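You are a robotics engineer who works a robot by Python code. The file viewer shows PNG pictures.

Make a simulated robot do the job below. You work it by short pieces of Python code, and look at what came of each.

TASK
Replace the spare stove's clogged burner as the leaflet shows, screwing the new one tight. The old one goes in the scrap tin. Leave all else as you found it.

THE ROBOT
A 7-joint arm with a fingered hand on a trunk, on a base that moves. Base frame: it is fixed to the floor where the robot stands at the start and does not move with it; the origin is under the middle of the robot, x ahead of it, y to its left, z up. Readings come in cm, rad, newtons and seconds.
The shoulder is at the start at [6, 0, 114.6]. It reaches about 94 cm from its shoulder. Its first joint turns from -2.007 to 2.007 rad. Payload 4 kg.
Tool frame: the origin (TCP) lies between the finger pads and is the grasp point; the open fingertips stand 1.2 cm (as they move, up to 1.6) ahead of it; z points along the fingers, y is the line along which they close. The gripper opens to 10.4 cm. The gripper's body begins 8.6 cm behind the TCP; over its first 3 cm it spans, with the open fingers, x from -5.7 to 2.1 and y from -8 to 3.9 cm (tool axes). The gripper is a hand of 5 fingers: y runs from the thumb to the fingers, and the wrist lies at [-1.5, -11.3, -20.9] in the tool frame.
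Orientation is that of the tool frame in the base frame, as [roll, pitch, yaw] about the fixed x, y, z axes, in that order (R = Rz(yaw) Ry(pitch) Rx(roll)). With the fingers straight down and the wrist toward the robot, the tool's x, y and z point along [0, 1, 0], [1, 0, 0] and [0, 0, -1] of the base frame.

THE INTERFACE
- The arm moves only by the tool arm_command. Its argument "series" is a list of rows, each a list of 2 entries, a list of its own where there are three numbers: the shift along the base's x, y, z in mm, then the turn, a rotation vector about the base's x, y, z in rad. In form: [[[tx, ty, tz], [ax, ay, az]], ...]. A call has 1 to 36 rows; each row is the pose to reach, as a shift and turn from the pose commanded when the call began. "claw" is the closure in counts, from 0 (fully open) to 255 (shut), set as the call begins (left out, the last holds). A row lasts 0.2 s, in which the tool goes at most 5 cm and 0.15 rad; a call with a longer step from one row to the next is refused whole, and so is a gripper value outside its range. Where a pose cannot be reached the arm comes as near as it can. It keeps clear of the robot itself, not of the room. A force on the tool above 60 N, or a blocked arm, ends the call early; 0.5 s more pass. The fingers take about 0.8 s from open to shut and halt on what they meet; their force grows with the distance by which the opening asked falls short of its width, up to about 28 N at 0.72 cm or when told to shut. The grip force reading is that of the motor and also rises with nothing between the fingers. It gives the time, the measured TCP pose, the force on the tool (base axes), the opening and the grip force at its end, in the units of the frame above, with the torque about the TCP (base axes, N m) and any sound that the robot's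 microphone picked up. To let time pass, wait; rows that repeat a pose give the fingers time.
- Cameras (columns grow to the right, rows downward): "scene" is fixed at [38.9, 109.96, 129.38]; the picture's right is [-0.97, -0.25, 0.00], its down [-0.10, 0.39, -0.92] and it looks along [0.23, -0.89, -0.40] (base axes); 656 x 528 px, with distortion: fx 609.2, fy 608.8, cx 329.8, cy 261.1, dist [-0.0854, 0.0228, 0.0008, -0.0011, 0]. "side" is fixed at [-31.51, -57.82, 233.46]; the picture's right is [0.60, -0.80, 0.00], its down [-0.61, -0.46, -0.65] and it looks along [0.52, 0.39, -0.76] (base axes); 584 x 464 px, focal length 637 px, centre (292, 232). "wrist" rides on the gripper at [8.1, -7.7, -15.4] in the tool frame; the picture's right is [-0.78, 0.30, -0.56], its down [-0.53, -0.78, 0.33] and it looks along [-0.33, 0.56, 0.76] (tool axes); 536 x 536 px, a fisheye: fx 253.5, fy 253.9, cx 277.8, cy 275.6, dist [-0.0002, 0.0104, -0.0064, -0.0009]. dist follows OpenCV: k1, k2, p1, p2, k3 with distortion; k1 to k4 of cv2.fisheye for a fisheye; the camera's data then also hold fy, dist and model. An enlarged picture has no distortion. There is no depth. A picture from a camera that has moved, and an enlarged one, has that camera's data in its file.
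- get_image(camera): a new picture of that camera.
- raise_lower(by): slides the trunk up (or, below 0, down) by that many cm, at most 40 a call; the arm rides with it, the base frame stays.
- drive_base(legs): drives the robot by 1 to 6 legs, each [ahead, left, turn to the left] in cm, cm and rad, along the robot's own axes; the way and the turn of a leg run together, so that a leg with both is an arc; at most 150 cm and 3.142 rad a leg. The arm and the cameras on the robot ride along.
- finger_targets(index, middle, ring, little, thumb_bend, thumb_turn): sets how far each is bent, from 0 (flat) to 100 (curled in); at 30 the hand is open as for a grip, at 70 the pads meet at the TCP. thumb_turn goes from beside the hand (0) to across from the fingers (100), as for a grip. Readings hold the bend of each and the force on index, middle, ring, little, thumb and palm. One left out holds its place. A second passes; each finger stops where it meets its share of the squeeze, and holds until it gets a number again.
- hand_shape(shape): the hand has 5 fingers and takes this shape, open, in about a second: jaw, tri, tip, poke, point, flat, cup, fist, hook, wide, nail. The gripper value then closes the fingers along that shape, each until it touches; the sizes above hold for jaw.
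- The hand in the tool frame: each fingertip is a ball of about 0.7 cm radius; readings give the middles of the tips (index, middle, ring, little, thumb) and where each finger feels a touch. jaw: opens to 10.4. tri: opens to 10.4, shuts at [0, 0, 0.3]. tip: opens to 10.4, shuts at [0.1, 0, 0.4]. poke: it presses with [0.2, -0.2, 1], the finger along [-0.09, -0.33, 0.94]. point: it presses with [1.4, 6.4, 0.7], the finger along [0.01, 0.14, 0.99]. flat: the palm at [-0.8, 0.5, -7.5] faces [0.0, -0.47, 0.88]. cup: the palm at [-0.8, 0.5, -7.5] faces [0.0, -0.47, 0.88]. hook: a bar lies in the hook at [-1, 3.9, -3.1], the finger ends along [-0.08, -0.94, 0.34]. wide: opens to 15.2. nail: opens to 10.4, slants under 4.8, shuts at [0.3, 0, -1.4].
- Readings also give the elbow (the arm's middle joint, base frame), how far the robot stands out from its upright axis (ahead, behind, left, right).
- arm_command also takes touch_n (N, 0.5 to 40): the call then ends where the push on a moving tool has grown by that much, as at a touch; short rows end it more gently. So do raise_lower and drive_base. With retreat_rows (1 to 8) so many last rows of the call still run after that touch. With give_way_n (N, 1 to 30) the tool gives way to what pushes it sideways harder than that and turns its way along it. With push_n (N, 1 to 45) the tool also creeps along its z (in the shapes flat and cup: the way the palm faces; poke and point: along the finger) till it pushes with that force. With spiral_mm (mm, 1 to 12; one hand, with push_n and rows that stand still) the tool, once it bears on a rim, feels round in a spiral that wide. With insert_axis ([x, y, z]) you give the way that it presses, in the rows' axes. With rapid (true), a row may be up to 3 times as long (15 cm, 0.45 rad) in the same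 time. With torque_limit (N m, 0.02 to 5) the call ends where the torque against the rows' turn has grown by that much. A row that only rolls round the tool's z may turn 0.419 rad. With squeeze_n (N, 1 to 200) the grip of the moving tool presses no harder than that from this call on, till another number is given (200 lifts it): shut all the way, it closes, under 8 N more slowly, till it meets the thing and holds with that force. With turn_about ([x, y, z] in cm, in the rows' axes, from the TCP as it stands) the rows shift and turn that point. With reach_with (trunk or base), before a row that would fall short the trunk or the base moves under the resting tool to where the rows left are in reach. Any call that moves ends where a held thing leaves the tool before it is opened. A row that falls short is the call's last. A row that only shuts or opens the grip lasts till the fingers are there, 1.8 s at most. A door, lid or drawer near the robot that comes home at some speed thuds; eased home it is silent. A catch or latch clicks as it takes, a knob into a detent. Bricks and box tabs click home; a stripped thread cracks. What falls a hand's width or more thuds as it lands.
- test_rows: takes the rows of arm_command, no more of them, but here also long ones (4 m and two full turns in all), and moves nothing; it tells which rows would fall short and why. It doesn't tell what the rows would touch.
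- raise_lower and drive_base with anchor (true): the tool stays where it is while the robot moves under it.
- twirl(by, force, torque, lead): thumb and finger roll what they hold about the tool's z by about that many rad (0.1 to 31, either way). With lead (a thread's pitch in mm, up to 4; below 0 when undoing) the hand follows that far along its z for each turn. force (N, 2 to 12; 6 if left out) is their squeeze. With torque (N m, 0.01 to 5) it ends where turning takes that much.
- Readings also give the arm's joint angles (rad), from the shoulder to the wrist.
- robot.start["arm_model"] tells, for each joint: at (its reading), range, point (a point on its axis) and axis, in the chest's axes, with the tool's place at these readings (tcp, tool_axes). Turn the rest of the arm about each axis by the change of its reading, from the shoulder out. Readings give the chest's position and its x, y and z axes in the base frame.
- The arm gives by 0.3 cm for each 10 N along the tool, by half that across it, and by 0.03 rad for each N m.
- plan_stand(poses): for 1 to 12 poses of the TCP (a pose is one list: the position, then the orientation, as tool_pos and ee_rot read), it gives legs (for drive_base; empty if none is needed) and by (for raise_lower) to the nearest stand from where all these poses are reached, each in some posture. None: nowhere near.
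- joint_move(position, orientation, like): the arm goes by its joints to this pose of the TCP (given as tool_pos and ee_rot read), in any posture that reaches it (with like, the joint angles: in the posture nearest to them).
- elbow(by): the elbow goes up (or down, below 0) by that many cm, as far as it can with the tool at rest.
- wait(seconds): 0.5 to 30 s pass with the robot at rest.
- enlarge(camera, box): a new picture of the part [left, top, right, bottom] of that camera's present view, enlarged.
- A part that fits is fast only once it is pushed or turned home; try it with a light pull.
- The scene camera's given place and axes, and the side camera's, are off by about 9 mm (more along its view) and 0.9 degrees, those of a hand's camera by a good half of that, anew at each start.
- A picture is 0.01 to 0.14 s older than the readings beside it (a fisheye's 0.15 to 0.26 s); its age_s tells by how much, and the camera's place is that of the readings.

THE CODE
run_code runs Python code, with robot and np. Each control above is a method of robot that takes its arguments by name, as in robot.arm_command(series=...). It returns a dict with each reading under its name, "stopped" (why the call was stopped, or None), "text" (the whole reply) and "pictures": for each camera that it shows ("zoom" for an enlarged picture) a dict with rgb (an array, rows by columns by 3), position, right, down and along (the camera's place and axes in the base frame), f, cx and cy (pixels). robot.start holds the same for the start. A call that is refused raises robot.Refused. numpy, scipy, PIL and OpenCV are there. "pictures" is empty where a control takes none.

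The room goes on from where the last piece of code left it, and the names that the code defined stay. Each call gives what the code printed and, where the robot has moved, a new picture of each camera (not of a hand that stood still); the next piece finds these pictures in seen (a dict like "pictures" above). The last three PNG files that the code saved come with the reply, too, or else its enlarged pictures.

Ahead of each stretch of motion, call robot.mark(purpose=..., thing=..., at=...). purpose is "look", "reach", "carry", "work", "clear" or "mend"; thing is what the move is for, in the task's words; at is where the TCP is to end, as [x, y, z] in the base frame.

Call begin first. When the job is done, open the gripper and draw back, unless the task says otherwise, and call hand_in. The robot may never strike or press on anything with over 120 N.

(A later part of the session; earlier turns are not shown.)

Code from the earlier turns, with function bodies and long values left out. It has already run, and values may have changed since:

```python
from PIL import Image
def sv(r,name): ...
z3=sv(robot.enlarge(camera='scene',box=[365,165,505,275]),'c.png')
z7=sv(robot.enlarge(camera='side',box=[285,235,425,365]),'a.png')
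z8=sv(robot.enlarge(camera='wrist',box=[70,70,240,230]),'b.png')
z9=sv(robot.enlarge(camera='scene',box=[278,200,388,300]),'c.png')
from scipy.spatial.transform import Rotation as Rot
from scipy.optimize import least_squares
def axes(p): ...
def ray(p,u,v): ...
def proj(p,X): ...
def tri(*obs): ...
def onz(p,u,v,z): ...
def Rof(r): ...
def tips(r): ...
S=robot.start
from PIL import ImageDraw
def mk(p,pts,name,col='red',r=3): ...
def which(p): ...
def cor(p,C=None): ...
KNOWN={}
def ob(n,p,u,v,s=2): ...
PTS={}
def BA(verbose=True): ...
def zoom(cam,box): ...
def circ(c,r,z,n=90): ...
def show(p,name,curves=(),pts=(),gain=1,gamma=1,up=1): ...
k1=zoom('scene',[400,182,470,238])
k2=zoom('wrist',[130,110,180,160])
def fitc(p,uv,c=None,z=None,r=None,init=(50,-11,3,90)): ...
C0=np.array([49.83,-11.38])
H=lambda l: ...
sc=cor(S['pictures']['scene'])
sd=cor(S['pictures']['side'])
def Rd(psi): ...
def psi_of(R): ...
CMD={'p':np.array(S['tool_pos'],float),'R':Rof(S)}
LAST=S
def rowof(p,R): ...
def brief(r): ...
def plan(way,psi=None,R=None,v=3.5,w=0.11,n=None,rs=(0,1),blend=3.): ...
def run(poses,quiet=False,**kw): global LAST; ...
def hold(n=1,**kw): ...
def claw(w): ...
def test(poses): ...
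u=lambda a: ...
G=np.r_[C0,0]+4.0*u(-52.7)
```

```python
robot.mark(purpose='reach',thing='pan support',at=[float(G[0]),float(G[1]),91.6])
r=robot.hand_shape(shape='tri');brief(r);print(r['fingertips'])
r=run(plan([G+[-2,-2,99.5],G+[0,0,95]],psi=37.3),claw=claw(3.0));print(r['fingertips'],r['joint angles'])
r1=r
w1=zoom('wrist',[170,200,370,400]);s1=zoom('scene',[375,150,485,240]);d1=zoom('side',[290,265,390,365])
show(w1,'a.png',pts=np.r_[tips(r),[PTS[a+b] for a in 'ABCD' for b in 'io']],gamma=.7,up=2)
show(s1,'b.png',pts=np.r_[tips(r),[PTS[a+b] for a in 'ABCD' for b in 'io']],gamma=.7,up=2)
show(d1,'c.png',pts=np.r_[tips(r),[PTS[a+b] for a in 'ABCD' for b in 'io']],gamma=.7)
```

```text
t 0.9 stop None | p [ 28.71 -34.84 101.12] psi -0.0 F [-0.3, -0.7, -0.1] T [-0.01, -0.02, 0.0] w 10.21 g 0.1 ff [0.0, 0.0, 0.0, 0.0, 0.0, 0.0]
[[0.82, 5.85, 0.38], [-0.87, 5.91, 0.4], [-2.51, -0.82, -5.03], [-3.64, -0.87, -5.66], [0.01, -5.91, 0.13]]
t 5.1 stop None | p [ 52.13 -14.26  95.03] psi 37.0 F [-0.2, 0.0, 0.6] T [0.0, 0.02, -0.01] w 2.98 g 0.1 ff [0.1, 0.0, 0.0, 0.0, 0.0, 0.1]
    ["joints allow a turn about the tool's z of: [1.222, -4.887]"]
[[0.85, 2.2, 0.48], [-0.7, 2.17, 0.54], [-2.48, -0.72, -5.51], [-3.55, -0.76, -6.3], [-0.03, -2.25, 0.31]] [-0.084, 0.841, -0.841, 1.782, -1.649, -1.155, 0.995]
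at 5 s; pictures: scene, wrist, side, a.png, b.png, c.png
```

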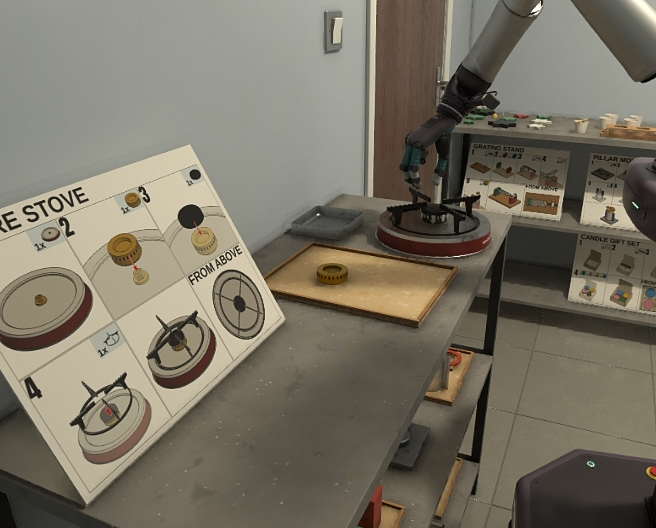

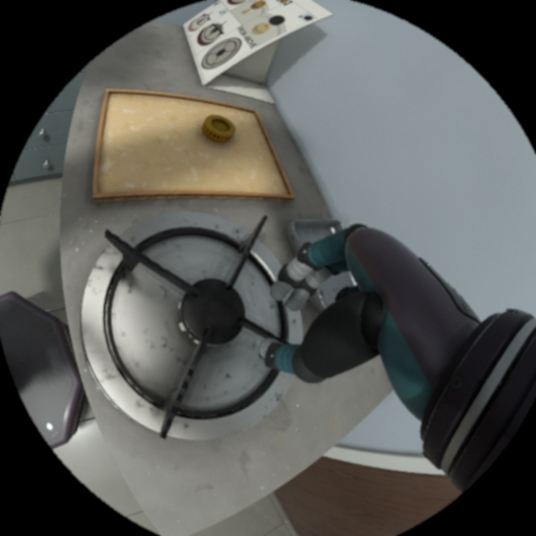

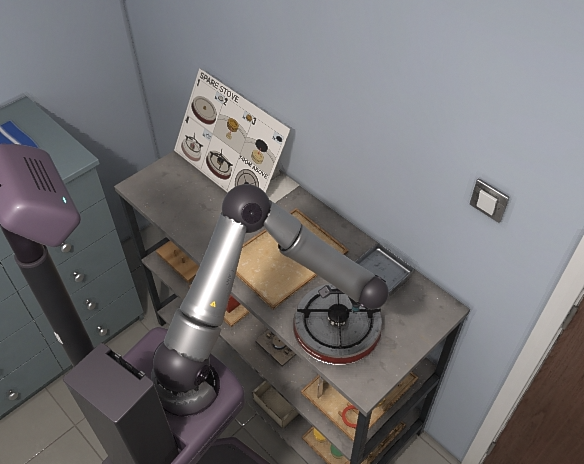

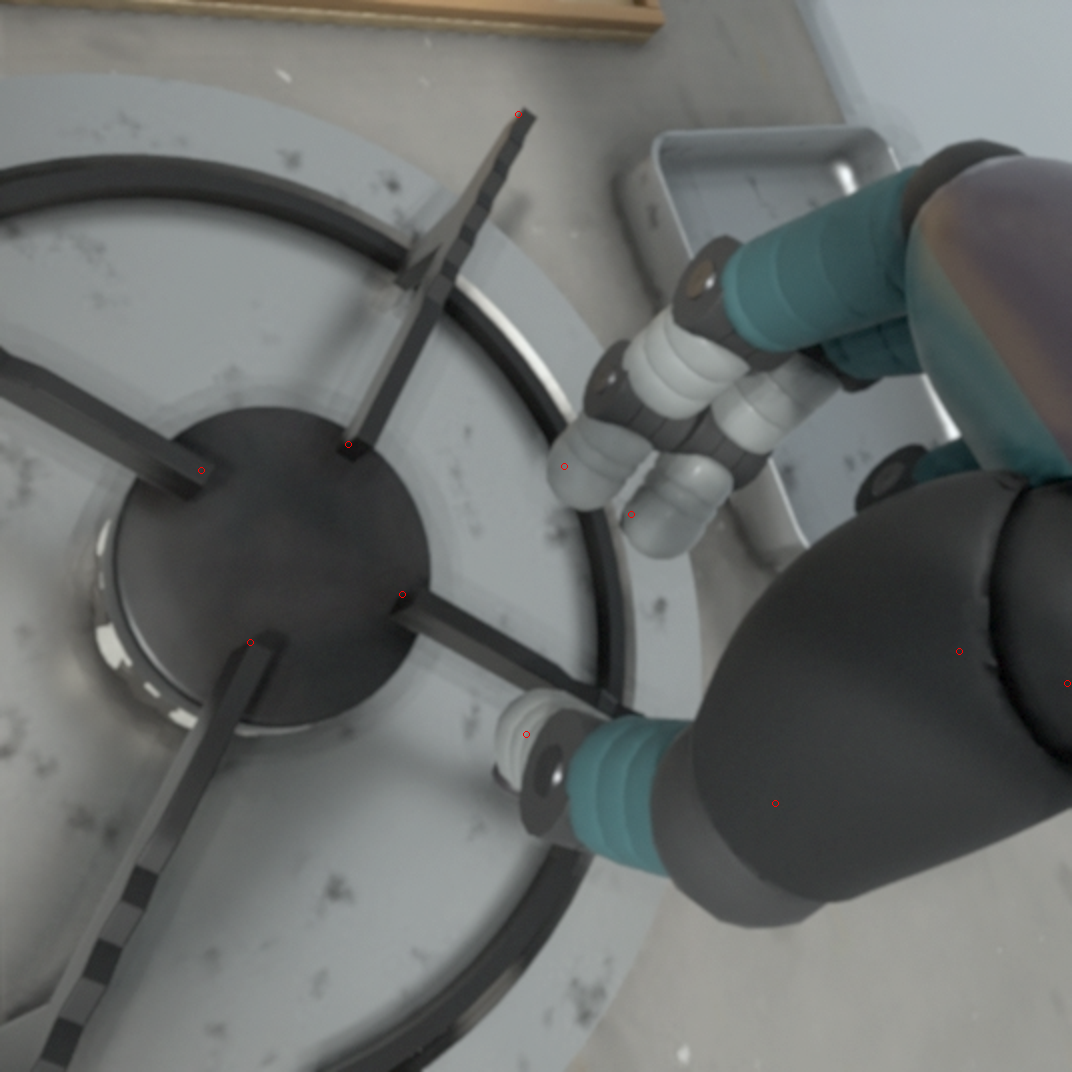

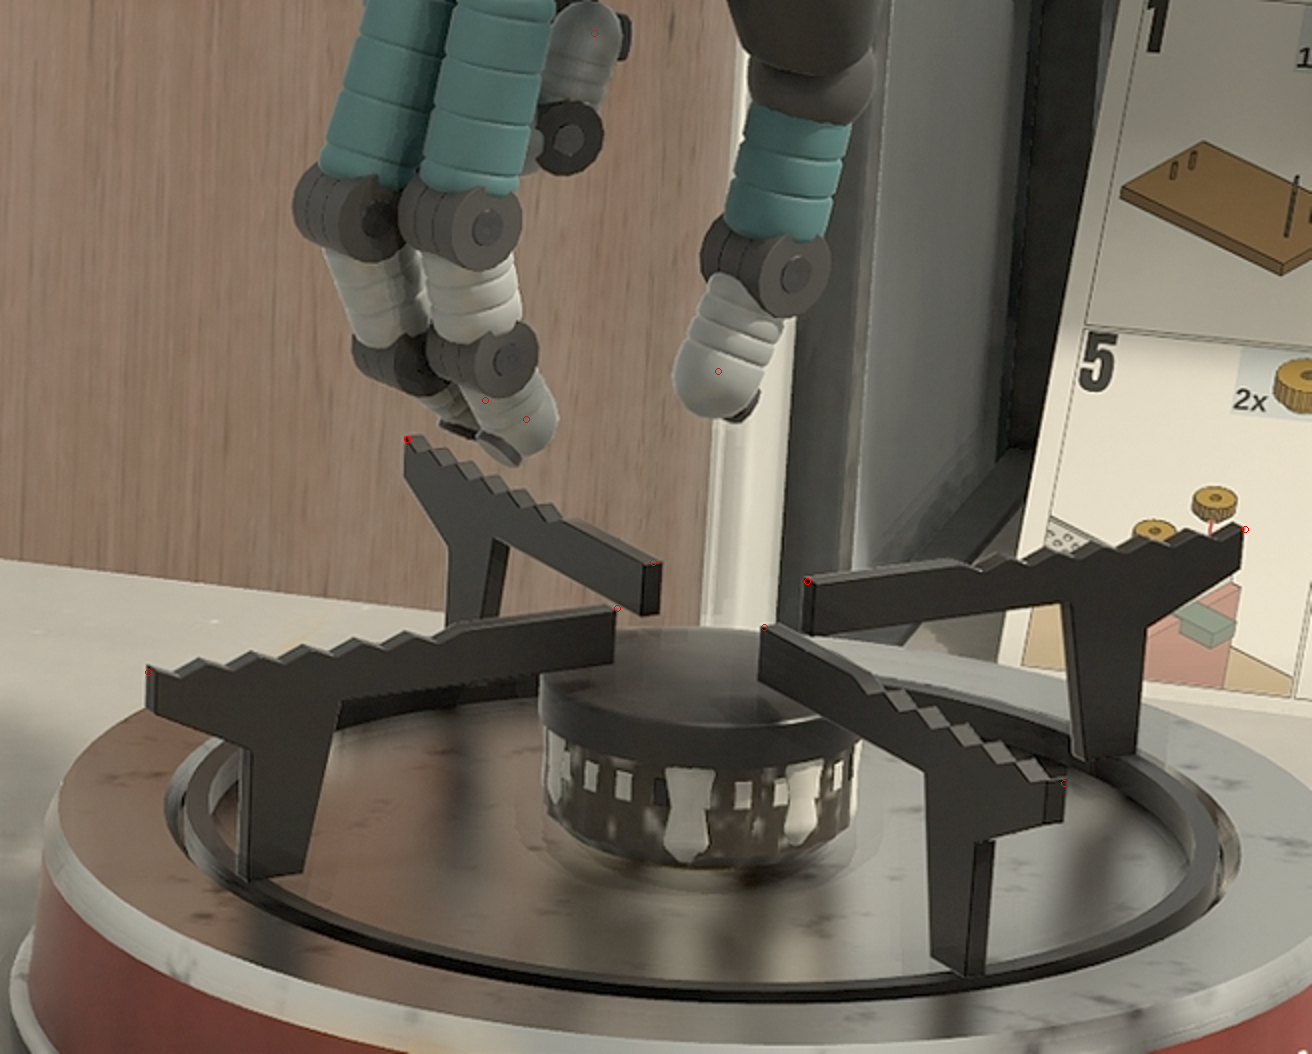

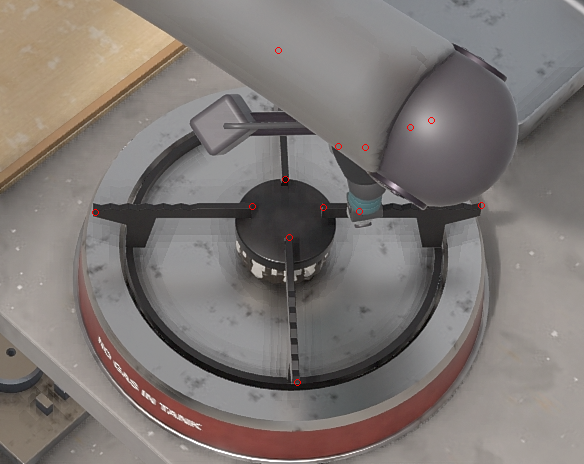

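```python
T=tips(r1);KNOWN.update(i1=T[0],m1=T[1],t1=T[4])
def ob2(n,p,u,v,s=2): ob(n,p,u/2-.25,v/2-.25,s)
for n,u_,v_,s in [('i1',590,468,3),('m1',664,517,3),('t1',545,735,5),('Ao',529,112,2),('Ai',362,447,2),('Bi',413,601,2),('Ci',262,645,2),('Di',210,476,2),('tr1',662,15,3)]: ob2(n,w1,u_,v_,s)
for n,u_,v_,s in [('i1',522,422,2),('t1',718,375,2),('Ao',150,668,1),('Bo',412,436,1),('Co',1238,523,1),('Do',1057,783,1),('Ai',607,606,1),('Bi',652,563,1),('Ci',809,580,1),('Di',768,626,1)]: ob2(n,s1,u_,v_,s)
for n,u_,v_ in [('Do',95,205),('Di',252,205),('Bo',481,205),('Ci',289,236)]: ob(n,d1,u_,v_,2)
wf=seen['wrist'];ob('tr2',wf,93,197,1.5);ob('nb',wf,220,124,1.5)
BA()
for a in 'ABCD':
    d=PTS[a+'o']-PTS[a+'i'];print(a,np.degrees(np.arctan2(d[1],d[0])),np.linalg.norm(d))
print(np.mean([PTS[a+'i'] for a in 'ABCD'],0),np.mean([PTS[a+'o'] for a in 'ABCD'],0))
print(r1['robot x, y, heading'],r1['ee_rot'],r1['chest position'],seen['wrist']['position'])
```

```text
scene [-0.34  0.7  -0.  ] [-0.31 -0.21  0.03]
side [ 0.24  0.23 -0.09] [-0.14  0.08  0.1 ]
wrist [-0.03  0.28 -0.5 ] [-0.23  0.01  0.37]
Ai [ 51.43 -10.15  91.9 ] [3.78 4.25 0.95 1.81 1.53]
Ao [58.66 -4.73 91.88] [1.14 1.03 0.47 1.03 0.63]
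Bi [ 51.   -12.96  91.91] [2.4  0.97 1.88 1.7  0.48]
Bo [ 56.38 -20.07  91.88] [1.5  0.79 0.79 0.42 1.03]
Ci [ 48.19 -12.52  91.93] [0.87 1.71 0.57 1.1  0.37 0.2 ]
Co [ 40.91 -18.01  91.88] [1.81 4.77 1.35]
Di [48.64 -9.68 91.91] [1.66 1.22 0.64 0.49 0.29]
Do [43.21 -2.59 91.85] [2.91 1.84 0.34 2.28]
nb [64.54 15.68 86.43] [0.29 0.89 0.87]
tr1 [72.78  0.47 84.99] [0.79 0.75 1.47 4.45]
tr2 [43.39  6.02 85.  ] [0.67 1.02 0.64]
cost 29.83338627267966
A 36.86622771737751 9.038023160589288
B -52.85083664260415 8.922886644409814
C -142.99277208862895 9.117554144491761
D 127.39055900044885 8.934097339720187
[ 49.81 -11.33  91.91] [ 49.79 -11.35  91.87]
[-0.04, -0.12, 0.003] [-3.138, -0.002, 2.217] [0.17, 0.02, 114.72] [ 41.12 -12.72 110.6 ]
at 5 s; pictures: none, as the robot has not moved
```

```python
C0=np.array([49.80,-11.34])
def sync(r=None):
    r=r or LAST;CMD['p']=np.array(r['tool_pos'],float);CMD['R']=Rof(r)
sync()
G=np.r_[C0,0]+4.15*u(-52.8)
r=run(plan([G+[0,0,91.6]],psi=37.2,n=5))
r=hold(1,claw=255);print(r['fingertips'],r['ee_rot']);rg=r
s2=zoom('scene',[375,150,485,240]);w2=zoom('wrist',[150,220,350,420])
P8=[PTS[a+b] for a in 'ABCD' for b in 'io']
show(s2,'a.png',pts=np.r_[tips(r),P8],gamma=.7,up=2);show(w2,'b.png',pts=np.r_[tips(r),P8],gamma=.7)
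```

```text
t 6.5 stop None | p [ 52.3  -14.73  91.67] psi 37.7 F [0.2, 0.4, 0.3] T [-0.01, -0.01, -0.01] w 2.98 g 0.0 ff [0.0, 0.0, 0.0, 0.0, 0.0, 0.0]
    ["joints allow a turn about the tool's z of: [4.538, -4.887]"]
t 8.1 stop None | p [ 52.36 -14.64  91.76] psi 37.7 F [-0.4, 0.1, -1.2] T [0.01, 0.01, 0.06] w 0.12 g 28.3 ff [9.9, 11.5, 0.0, 0.0, 22.3, 0.1]
    ['mean force: [0.1, 0.26, 0.26]', 'touch: [[0.49, 0.27, 0.29], [-1.04, 0.13, 0.4], -, -, [-0.13, -0.21, 0.24]]', "joints allow a turn about the tool's z of: [4.538, -4.887]"]
[[0.52, 0.66, 0.23], [-0.97, 0.6, 0.4], [-2.45, -0.7, -5.8], [-3.71, -0.84, -6.4], [-0.18, -0.74, 0.23]] [3.137, -0.001, 2.228]
at 8 s; pictures: scene, wrist, side, a.png, b.png
```

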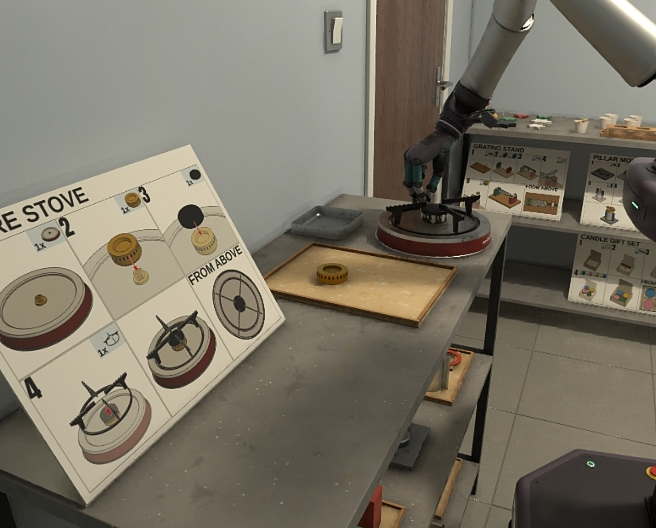

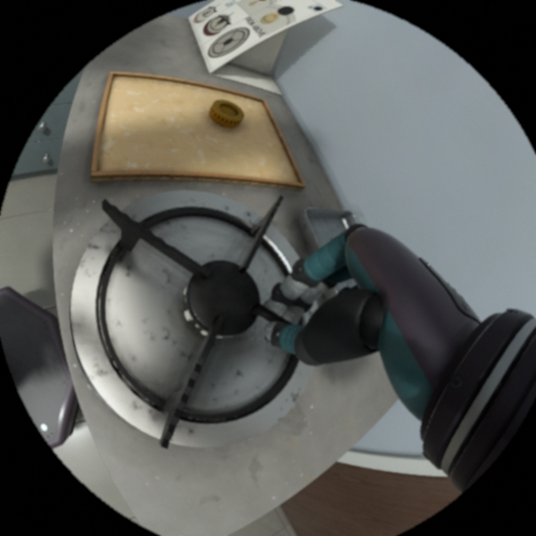

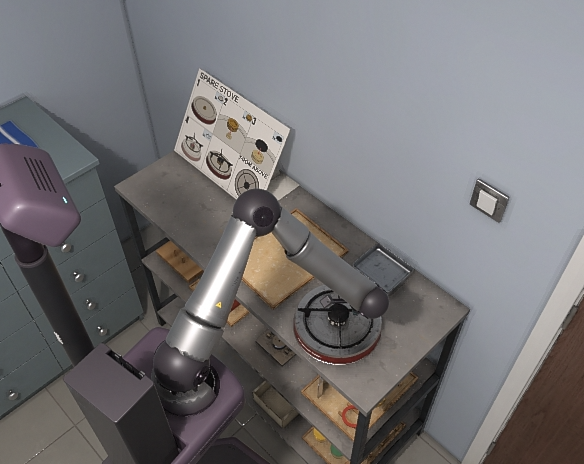

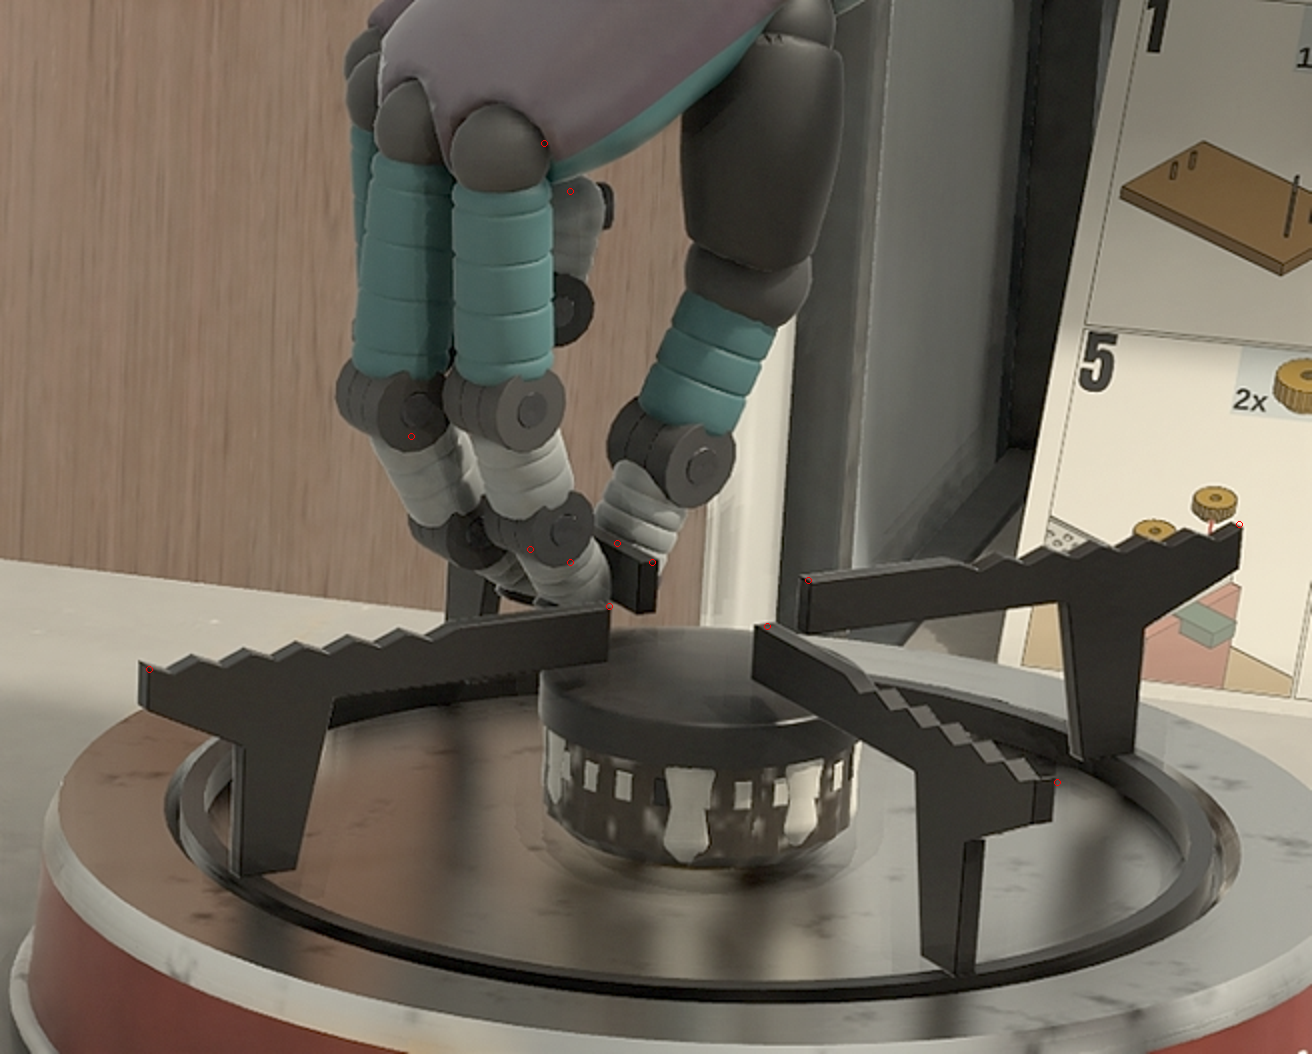

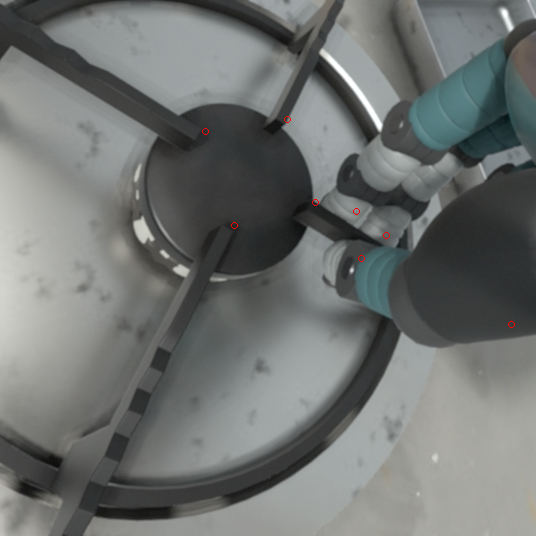

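```python
for p,rr in ((S['pictures']['wrist'],S),(w1,r1),(w2,rg)):
    print((p['position']-np.array(rr['tool_pos']))@Rof(rr),(axes(p)@Rof(rr)).ravel())
PS=np.array([59.5,39.0,0])
robot.mark(purpose='carry',thing='pan support',at=[59.5,39.0,88.4])
GS=CMD['p'].copy()
r=run(plan([GS+[0,0,6]],n=8));print(r['fingertips'])
s3=zoom('scene',[365,130,505,260]);show(s3,'a.png',pts=np.array(P8)+[0,0,6],gamma=.7,up=2)
```

```text
[  8.11  -7.81 -15.47] [-0.78  0.3  -0.55 -0.53 -0.78  0.33 -0.33  0.56  0.76]
[  7.89  -7.92 -15.53] [-0.78  0.3  -0.56 -0.53 -0.78  0.34 -0.33  0.56  0.76]
[  8.09  -7.97 -15.25] [-0.78  0.3  -0.56 -0.53 -0.78  0.33 -0.33  0.56  0.76]
t 10.1 stop None | p [ 52.26 -15.06  97.62] psi 37.5 F [0.3, -0.7, -2.7] T [-0.11, -0.08, 0.0] w 0.0 g 28.0 ff [12.7, 13.4, 0.1, 0.0, 26.0, 0.0]
    ['touch: [[0.89, 0.18, 0.37], [-0.88, 0.13, 0.36], -, -, [0.01, -0.39, 0.32]]', "joints allow a turn about the tool's z of: [1.222, -4.887]"]
[[0.78, 0.62, 0.31], [-0.86, 0.49, 0.32], [-2.48, -0.45, -6.61], [-3.65, -0.53, -7.12], [0.02, -0.7, 0.14]]
at 10 s; pictures: scene, wrist, side, a.png
```

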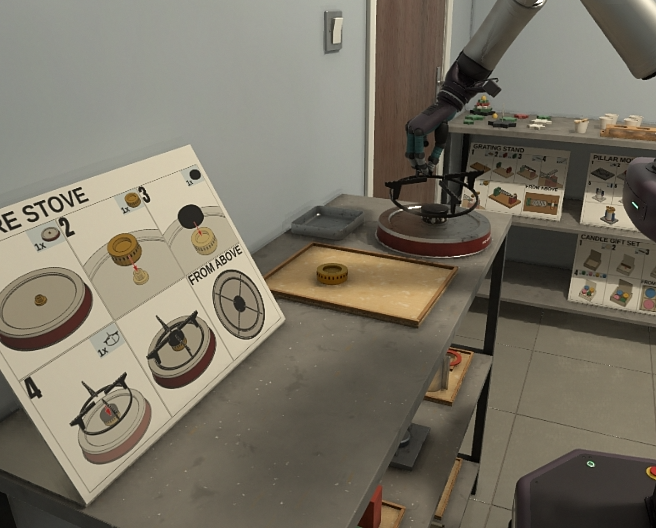

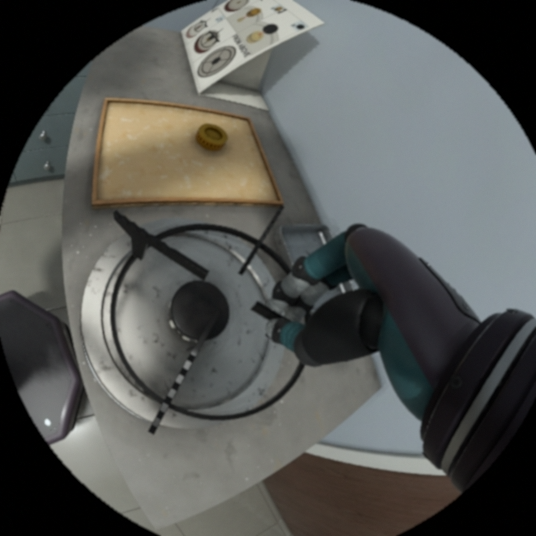

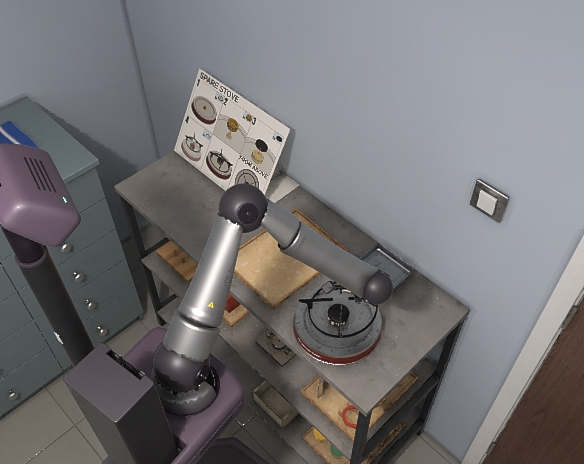

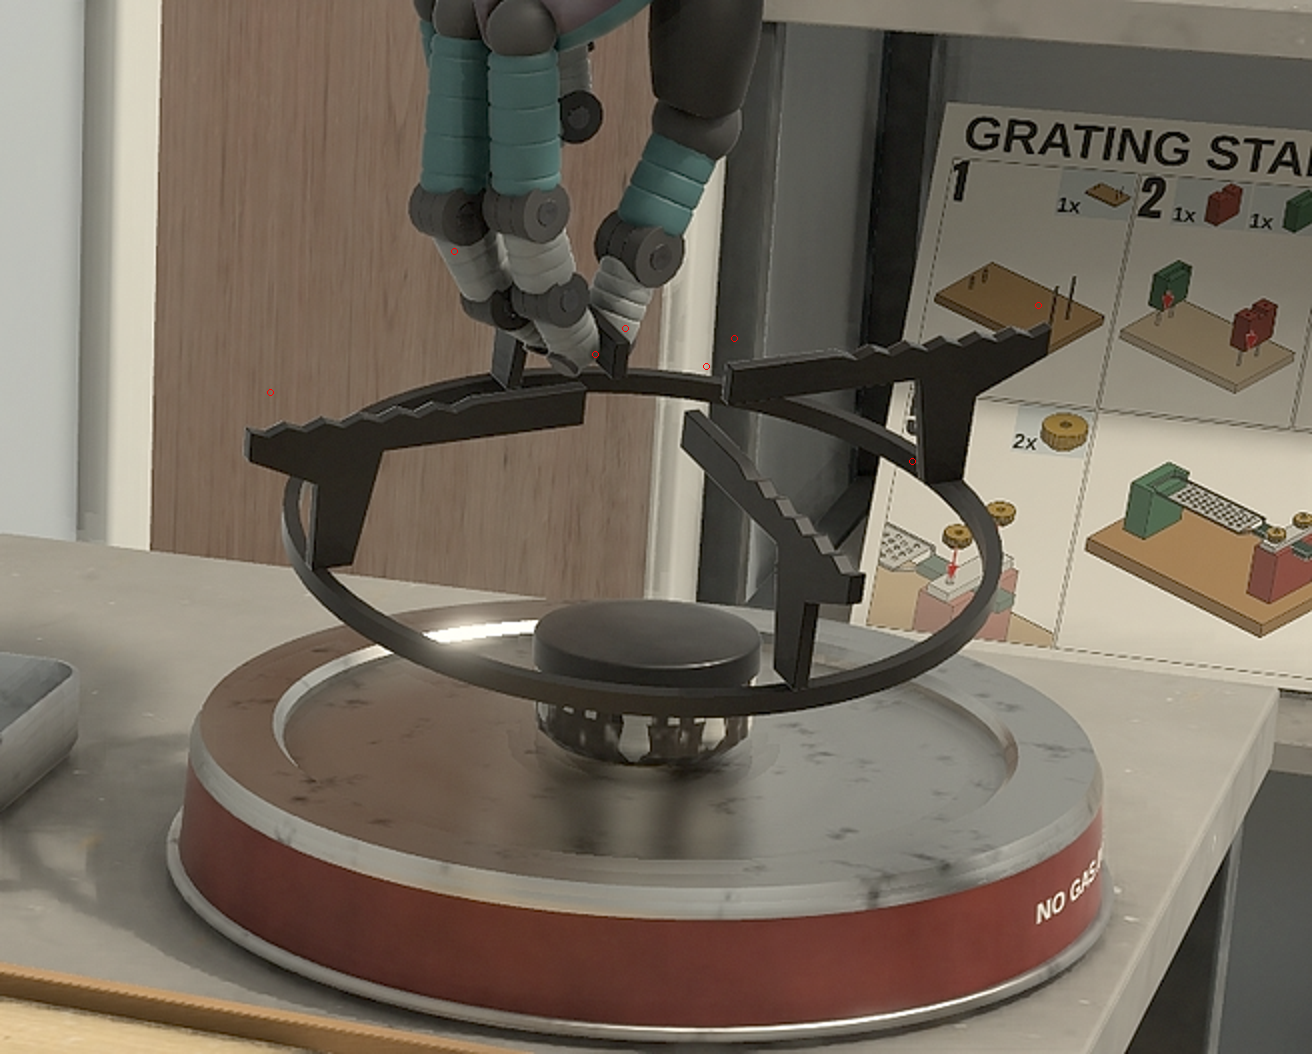

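```python
r=run(plan([GS+[0,0,10],PS+[0,0,100],PS+[0,0,92.5]],v=4.0,blend=5));print(r['fingertips'])
s4=zoom('scene',[200,240,440,440]);show(s4,'a.png',gamma=.7,up=2)
```

```text
t 16.2 stop None | p [59.43 38.78 92.39] psi 37.6 F [-1.0, 0.2, 0.0] T [0.03, 0.01, -0.03] w 0.0 g 28.0 ff [0.0, 0.0, 0.0, 0.0, 0.0, 0.0]
    ["joints allow a turn about the tool's z of: [0.349, -1.571]"]
[[0.69, 0.17, 0.21], [-1.01, 0.26, 0.29], [-2.48, -0.45, -6.61], [-3.65, -0.53, -7.12], [-0.05, 0.2, -0.13]]
at 16 s; pictures: scene, wrist, side, a.png
```

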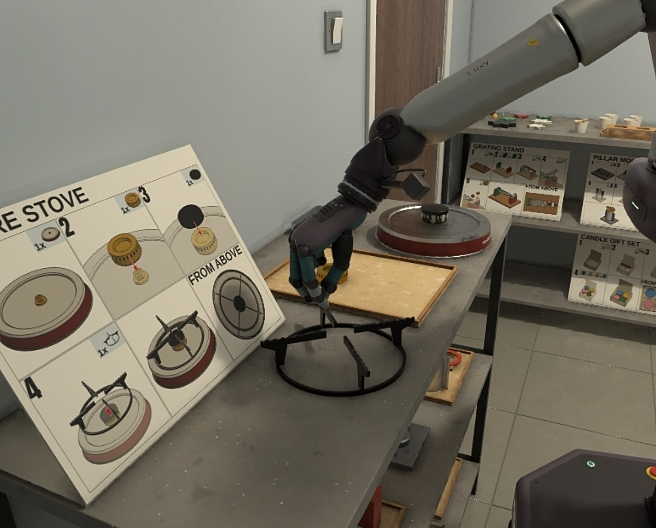

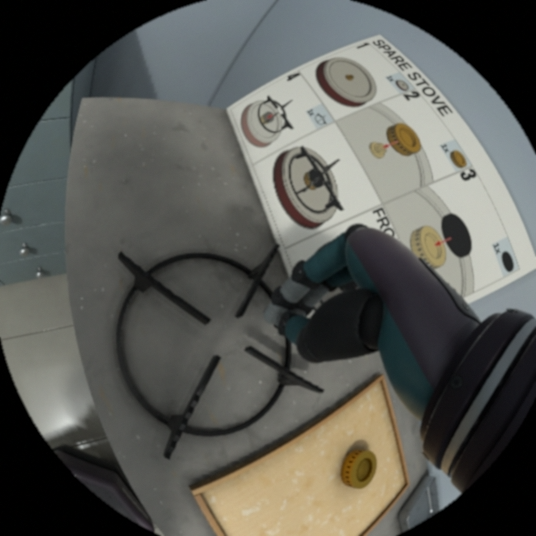

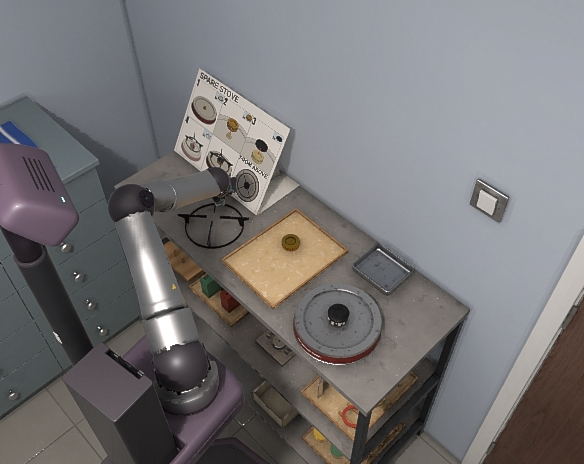

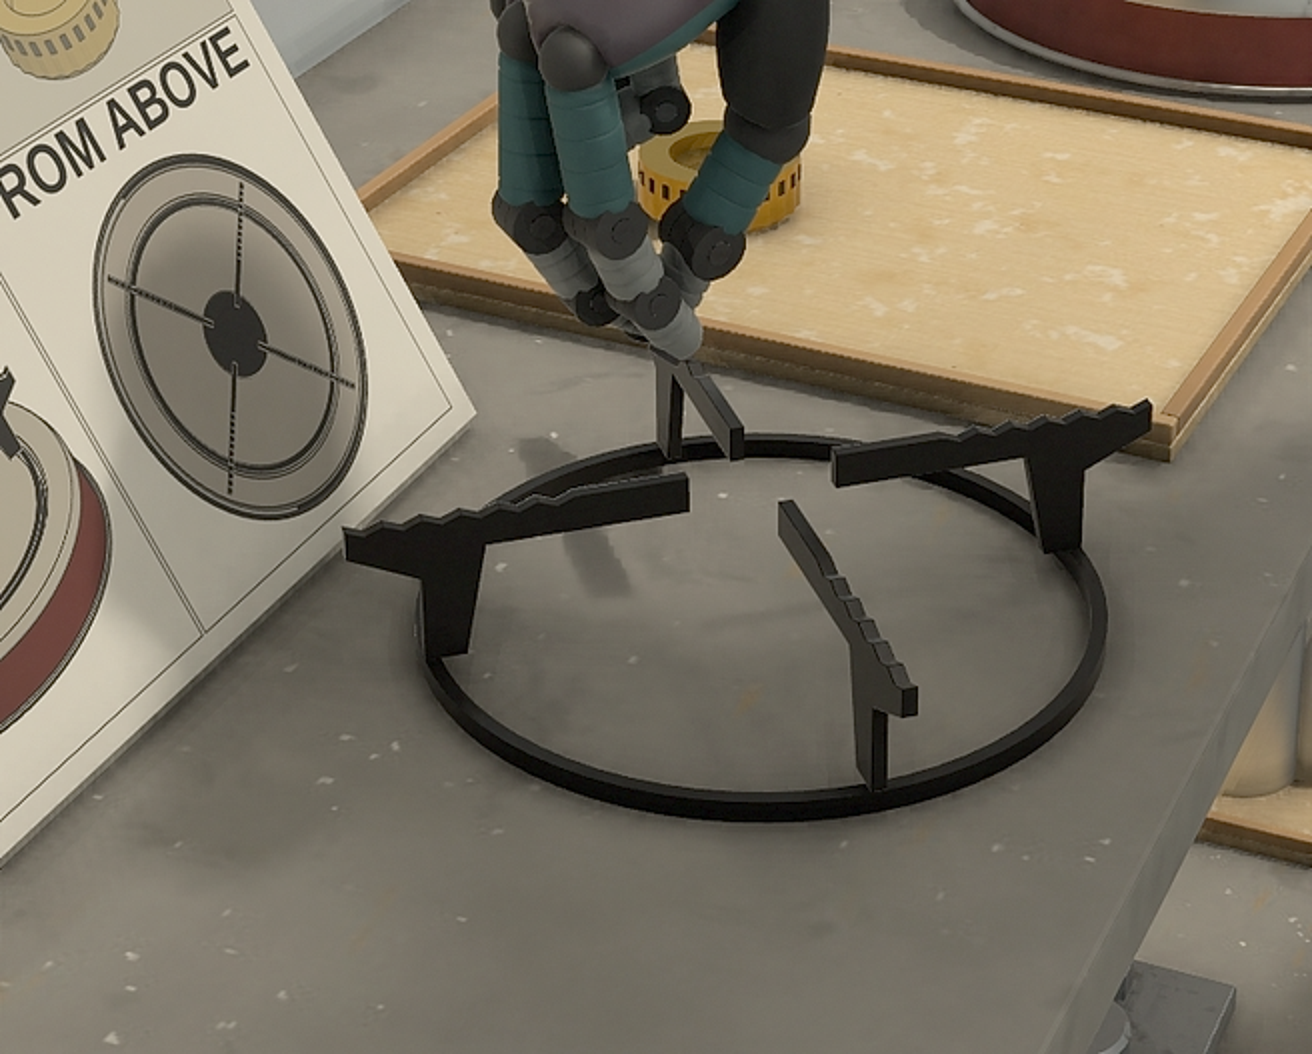

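```python
s5=zoom('scene',[380,175,490,262]);d5=zoom('side',[290,272,390,368]);w4=zoom('wrist',[100,225,340,465]);wf4=seen['wrist'];r4=LAST
sup_s=zoom('scene',[250,280,430,410]);sup_d=zoom('side',[170,180,260,260])
robot.mark(purpose='reach',thing='burner cap',at=[49.8,-11.34,90.4])
r=run(plan([PS+[-1,-3,97],np.r_[C0,97]+[0,3,0],np.r_[C0,94]],psi=14,v=4.6,blend=5),claw=claw(7.6));print(r['fingertips'],r['joint angles'])
r5=r;w5=zoom('wrist',[170,220,370,420]);s6=zoom('scene',[380,160,490,248])
cv=[circ(C0,2.85,90.4),circ(C0,2.85,89.62),circ(C0,2.7,87.75),circ(C0,9.4,87.8)]
show(w5,'a.png',cv,pts=tips(r),gamma=.7,up=2);show(s6,'b.png',cv,pts=tips(r),gamma=.7,up=2);show(d5,'c.png',cv,gamma=.7,up=2)
```

```text
t 20.8 stop None | p [ 49.74 -11.7   94.02] psi 14.3 F [0.2, -0.4, 0.6] T [-0.01, -0.03, 0.01] w 7.61 g 0.1 ff [0.1, 0.0, 0.0, 0.0, 0.1, 0.1]
    ["joints allow a turn about the tool's z of: [4.189, -5.411]"]
[[0.87, 4.42, 0.36], [-0.91, 4.56, 0.41], [-2.5, -0.66, -5.55], [-3.63, -0.84, -6.18], [-0.02, -4.55, 0.36]] [-0.288, 0.771, -0.916, 2.039, -1.386, -0.902, 1.121]
at 21 s; pictures: scene, wrist, side, a.png, b.png, c.png
```

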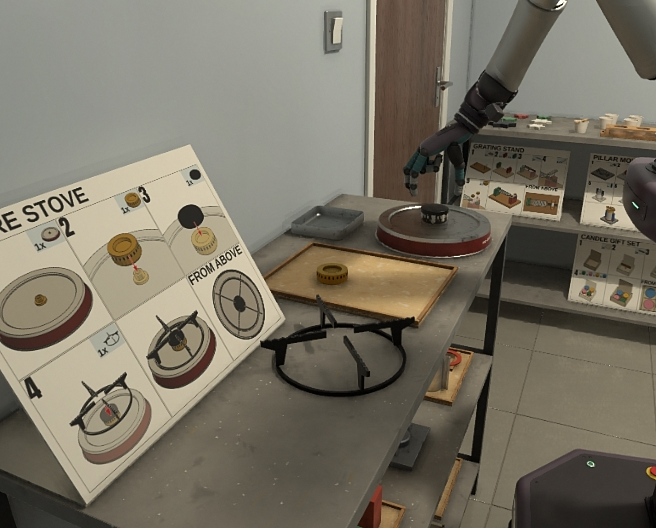

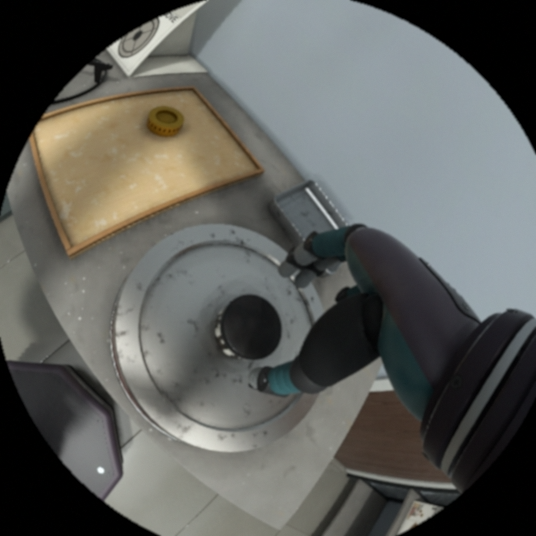

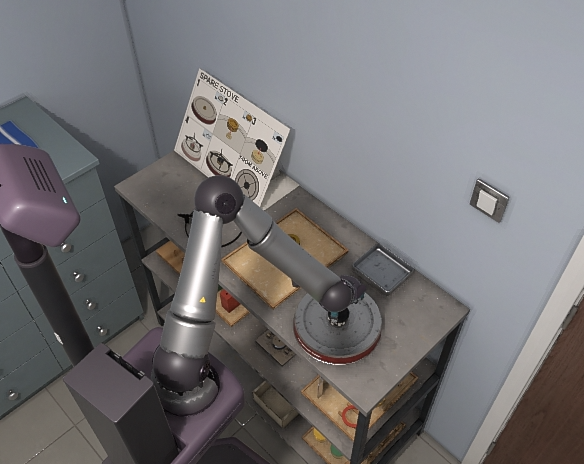

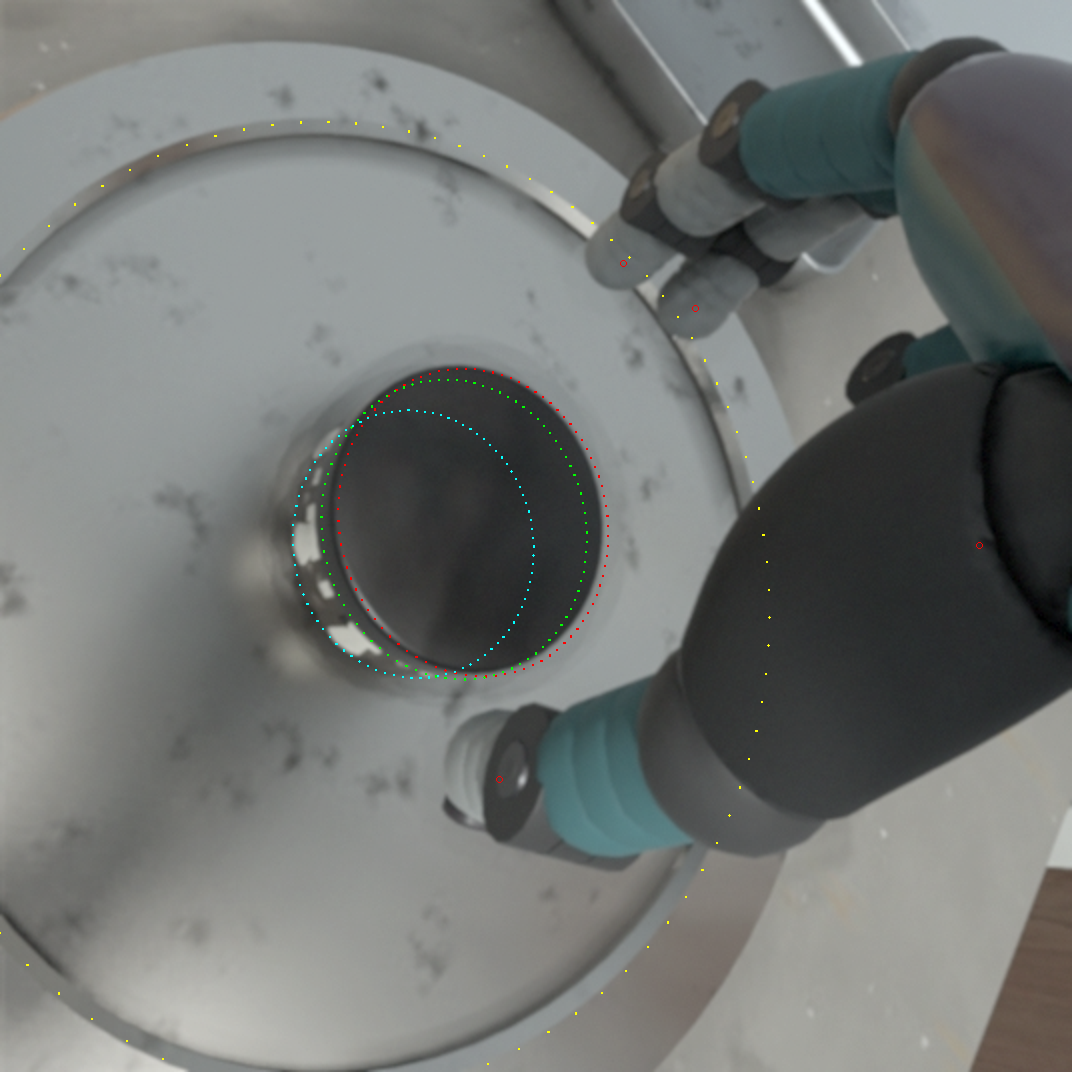

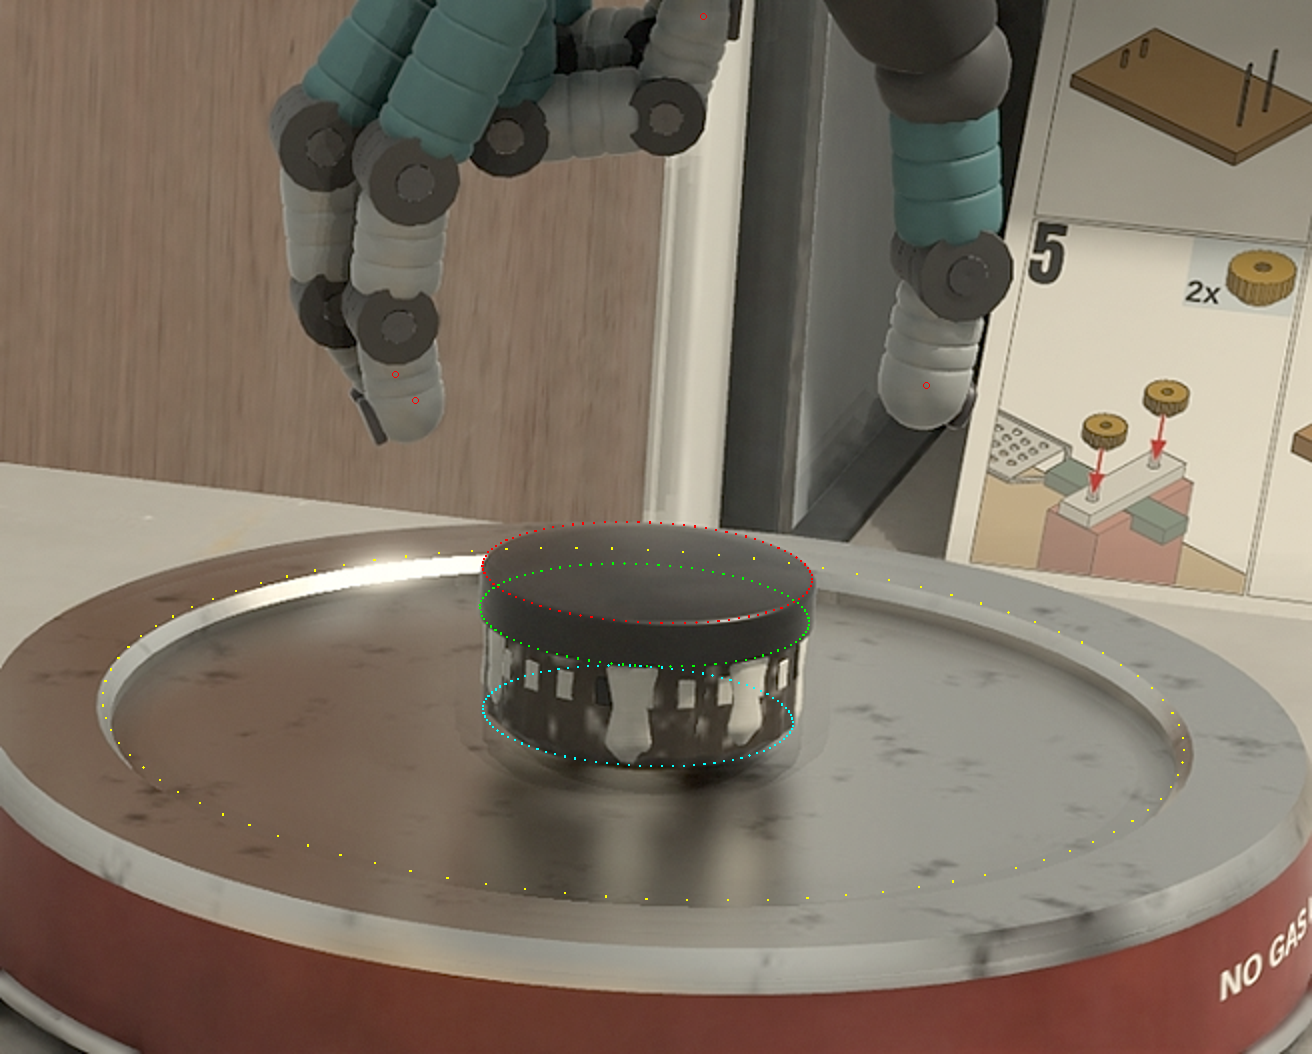

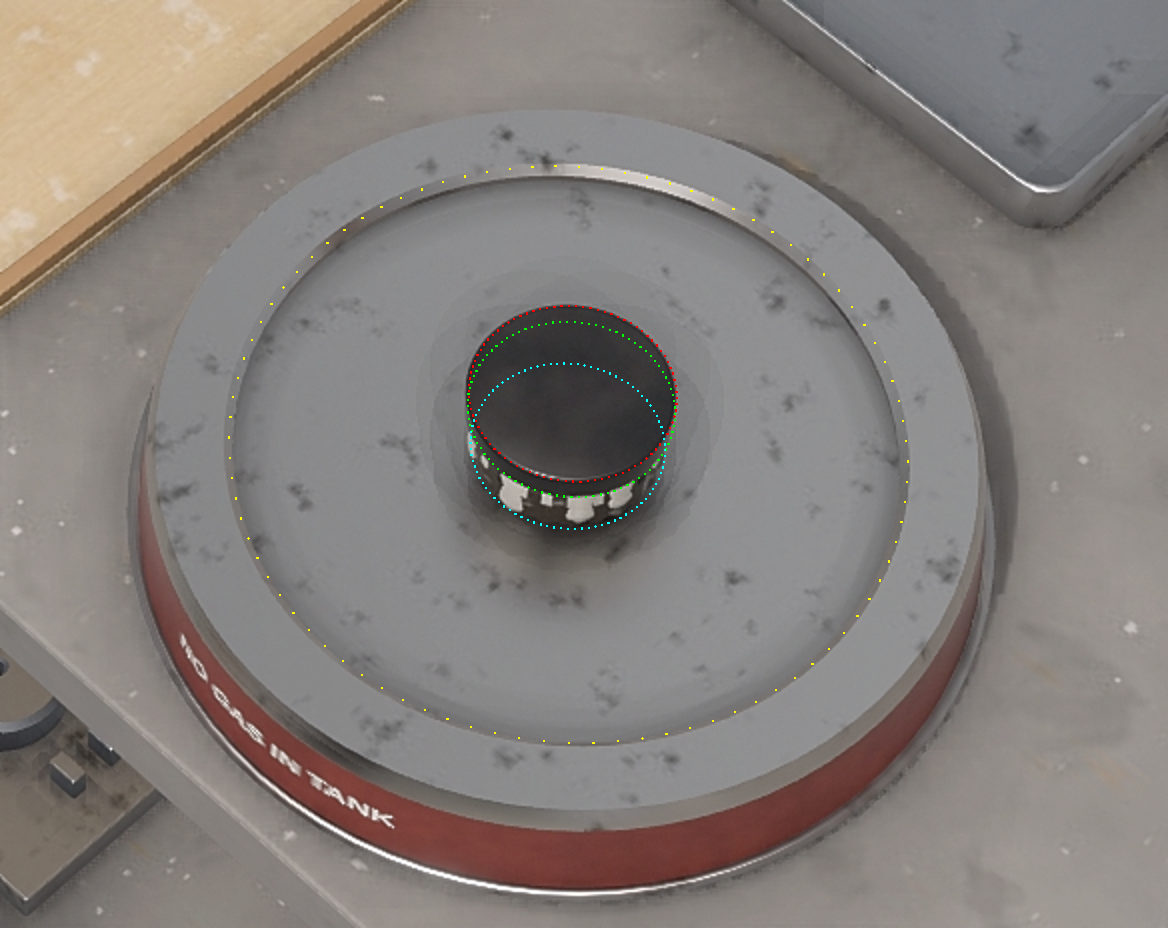

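```python
CMD['p']=CMD['p']+[-0.03,-0.22,0.03]
C0=np.array([49.77,-11.35])
r=run(plan([np.r_[C0,90.3]],n=5))
r=hold(1,claw=255,squeeze_n=10);print(r['fingertips']);rc=r
s7=zoom('scene',[380,160,490,248]);show(s7,'a.png',pts=tips(r),gamma=.7,up=2)
```

```text
t 22.4 stop None | p [ 49.79 -11.51  90.28] psi 14.3 F [-0.9, 0.0, -0.2] T [-0.02, 0.01, -0.01] w 7.61 g 0.0 ff [0.0, 0.0, 0.0, 0.0, 0.0, 0.1]
    ["joints allow a turn about the tool's z of: [4.189, -5.411]"]
t 24.2 stop None | p [ 49.79 -11.53  90.28] psi 14.3 F [-0.5, 0.3, 0.2] T [0.01, 0.01, -0.02] w 5.06 g 10.1 ff [5.3, 4.4, 0.0, 0.0, 9.6, 0.0]
    ['mean force: [0.28, 0.15, 0.03]', 'touch: [[0.81, 2.66, 0.4], [-0.84, 2.63, 0.5], -, -, [0.14, -3.02, 0.29]]', "joints allow a turn about the tool's z of: [4.189, -5.411]"]
[[0.92, 3.21, 0.42], [-0.91, 3.03, 0.44], [-2.53, -0.75, -6.04], [-3.53, -0.86, -6.76], [0.0, -3.46, 0.38]]
at 24 s; pictures: scene, wrist, side, a.png
```

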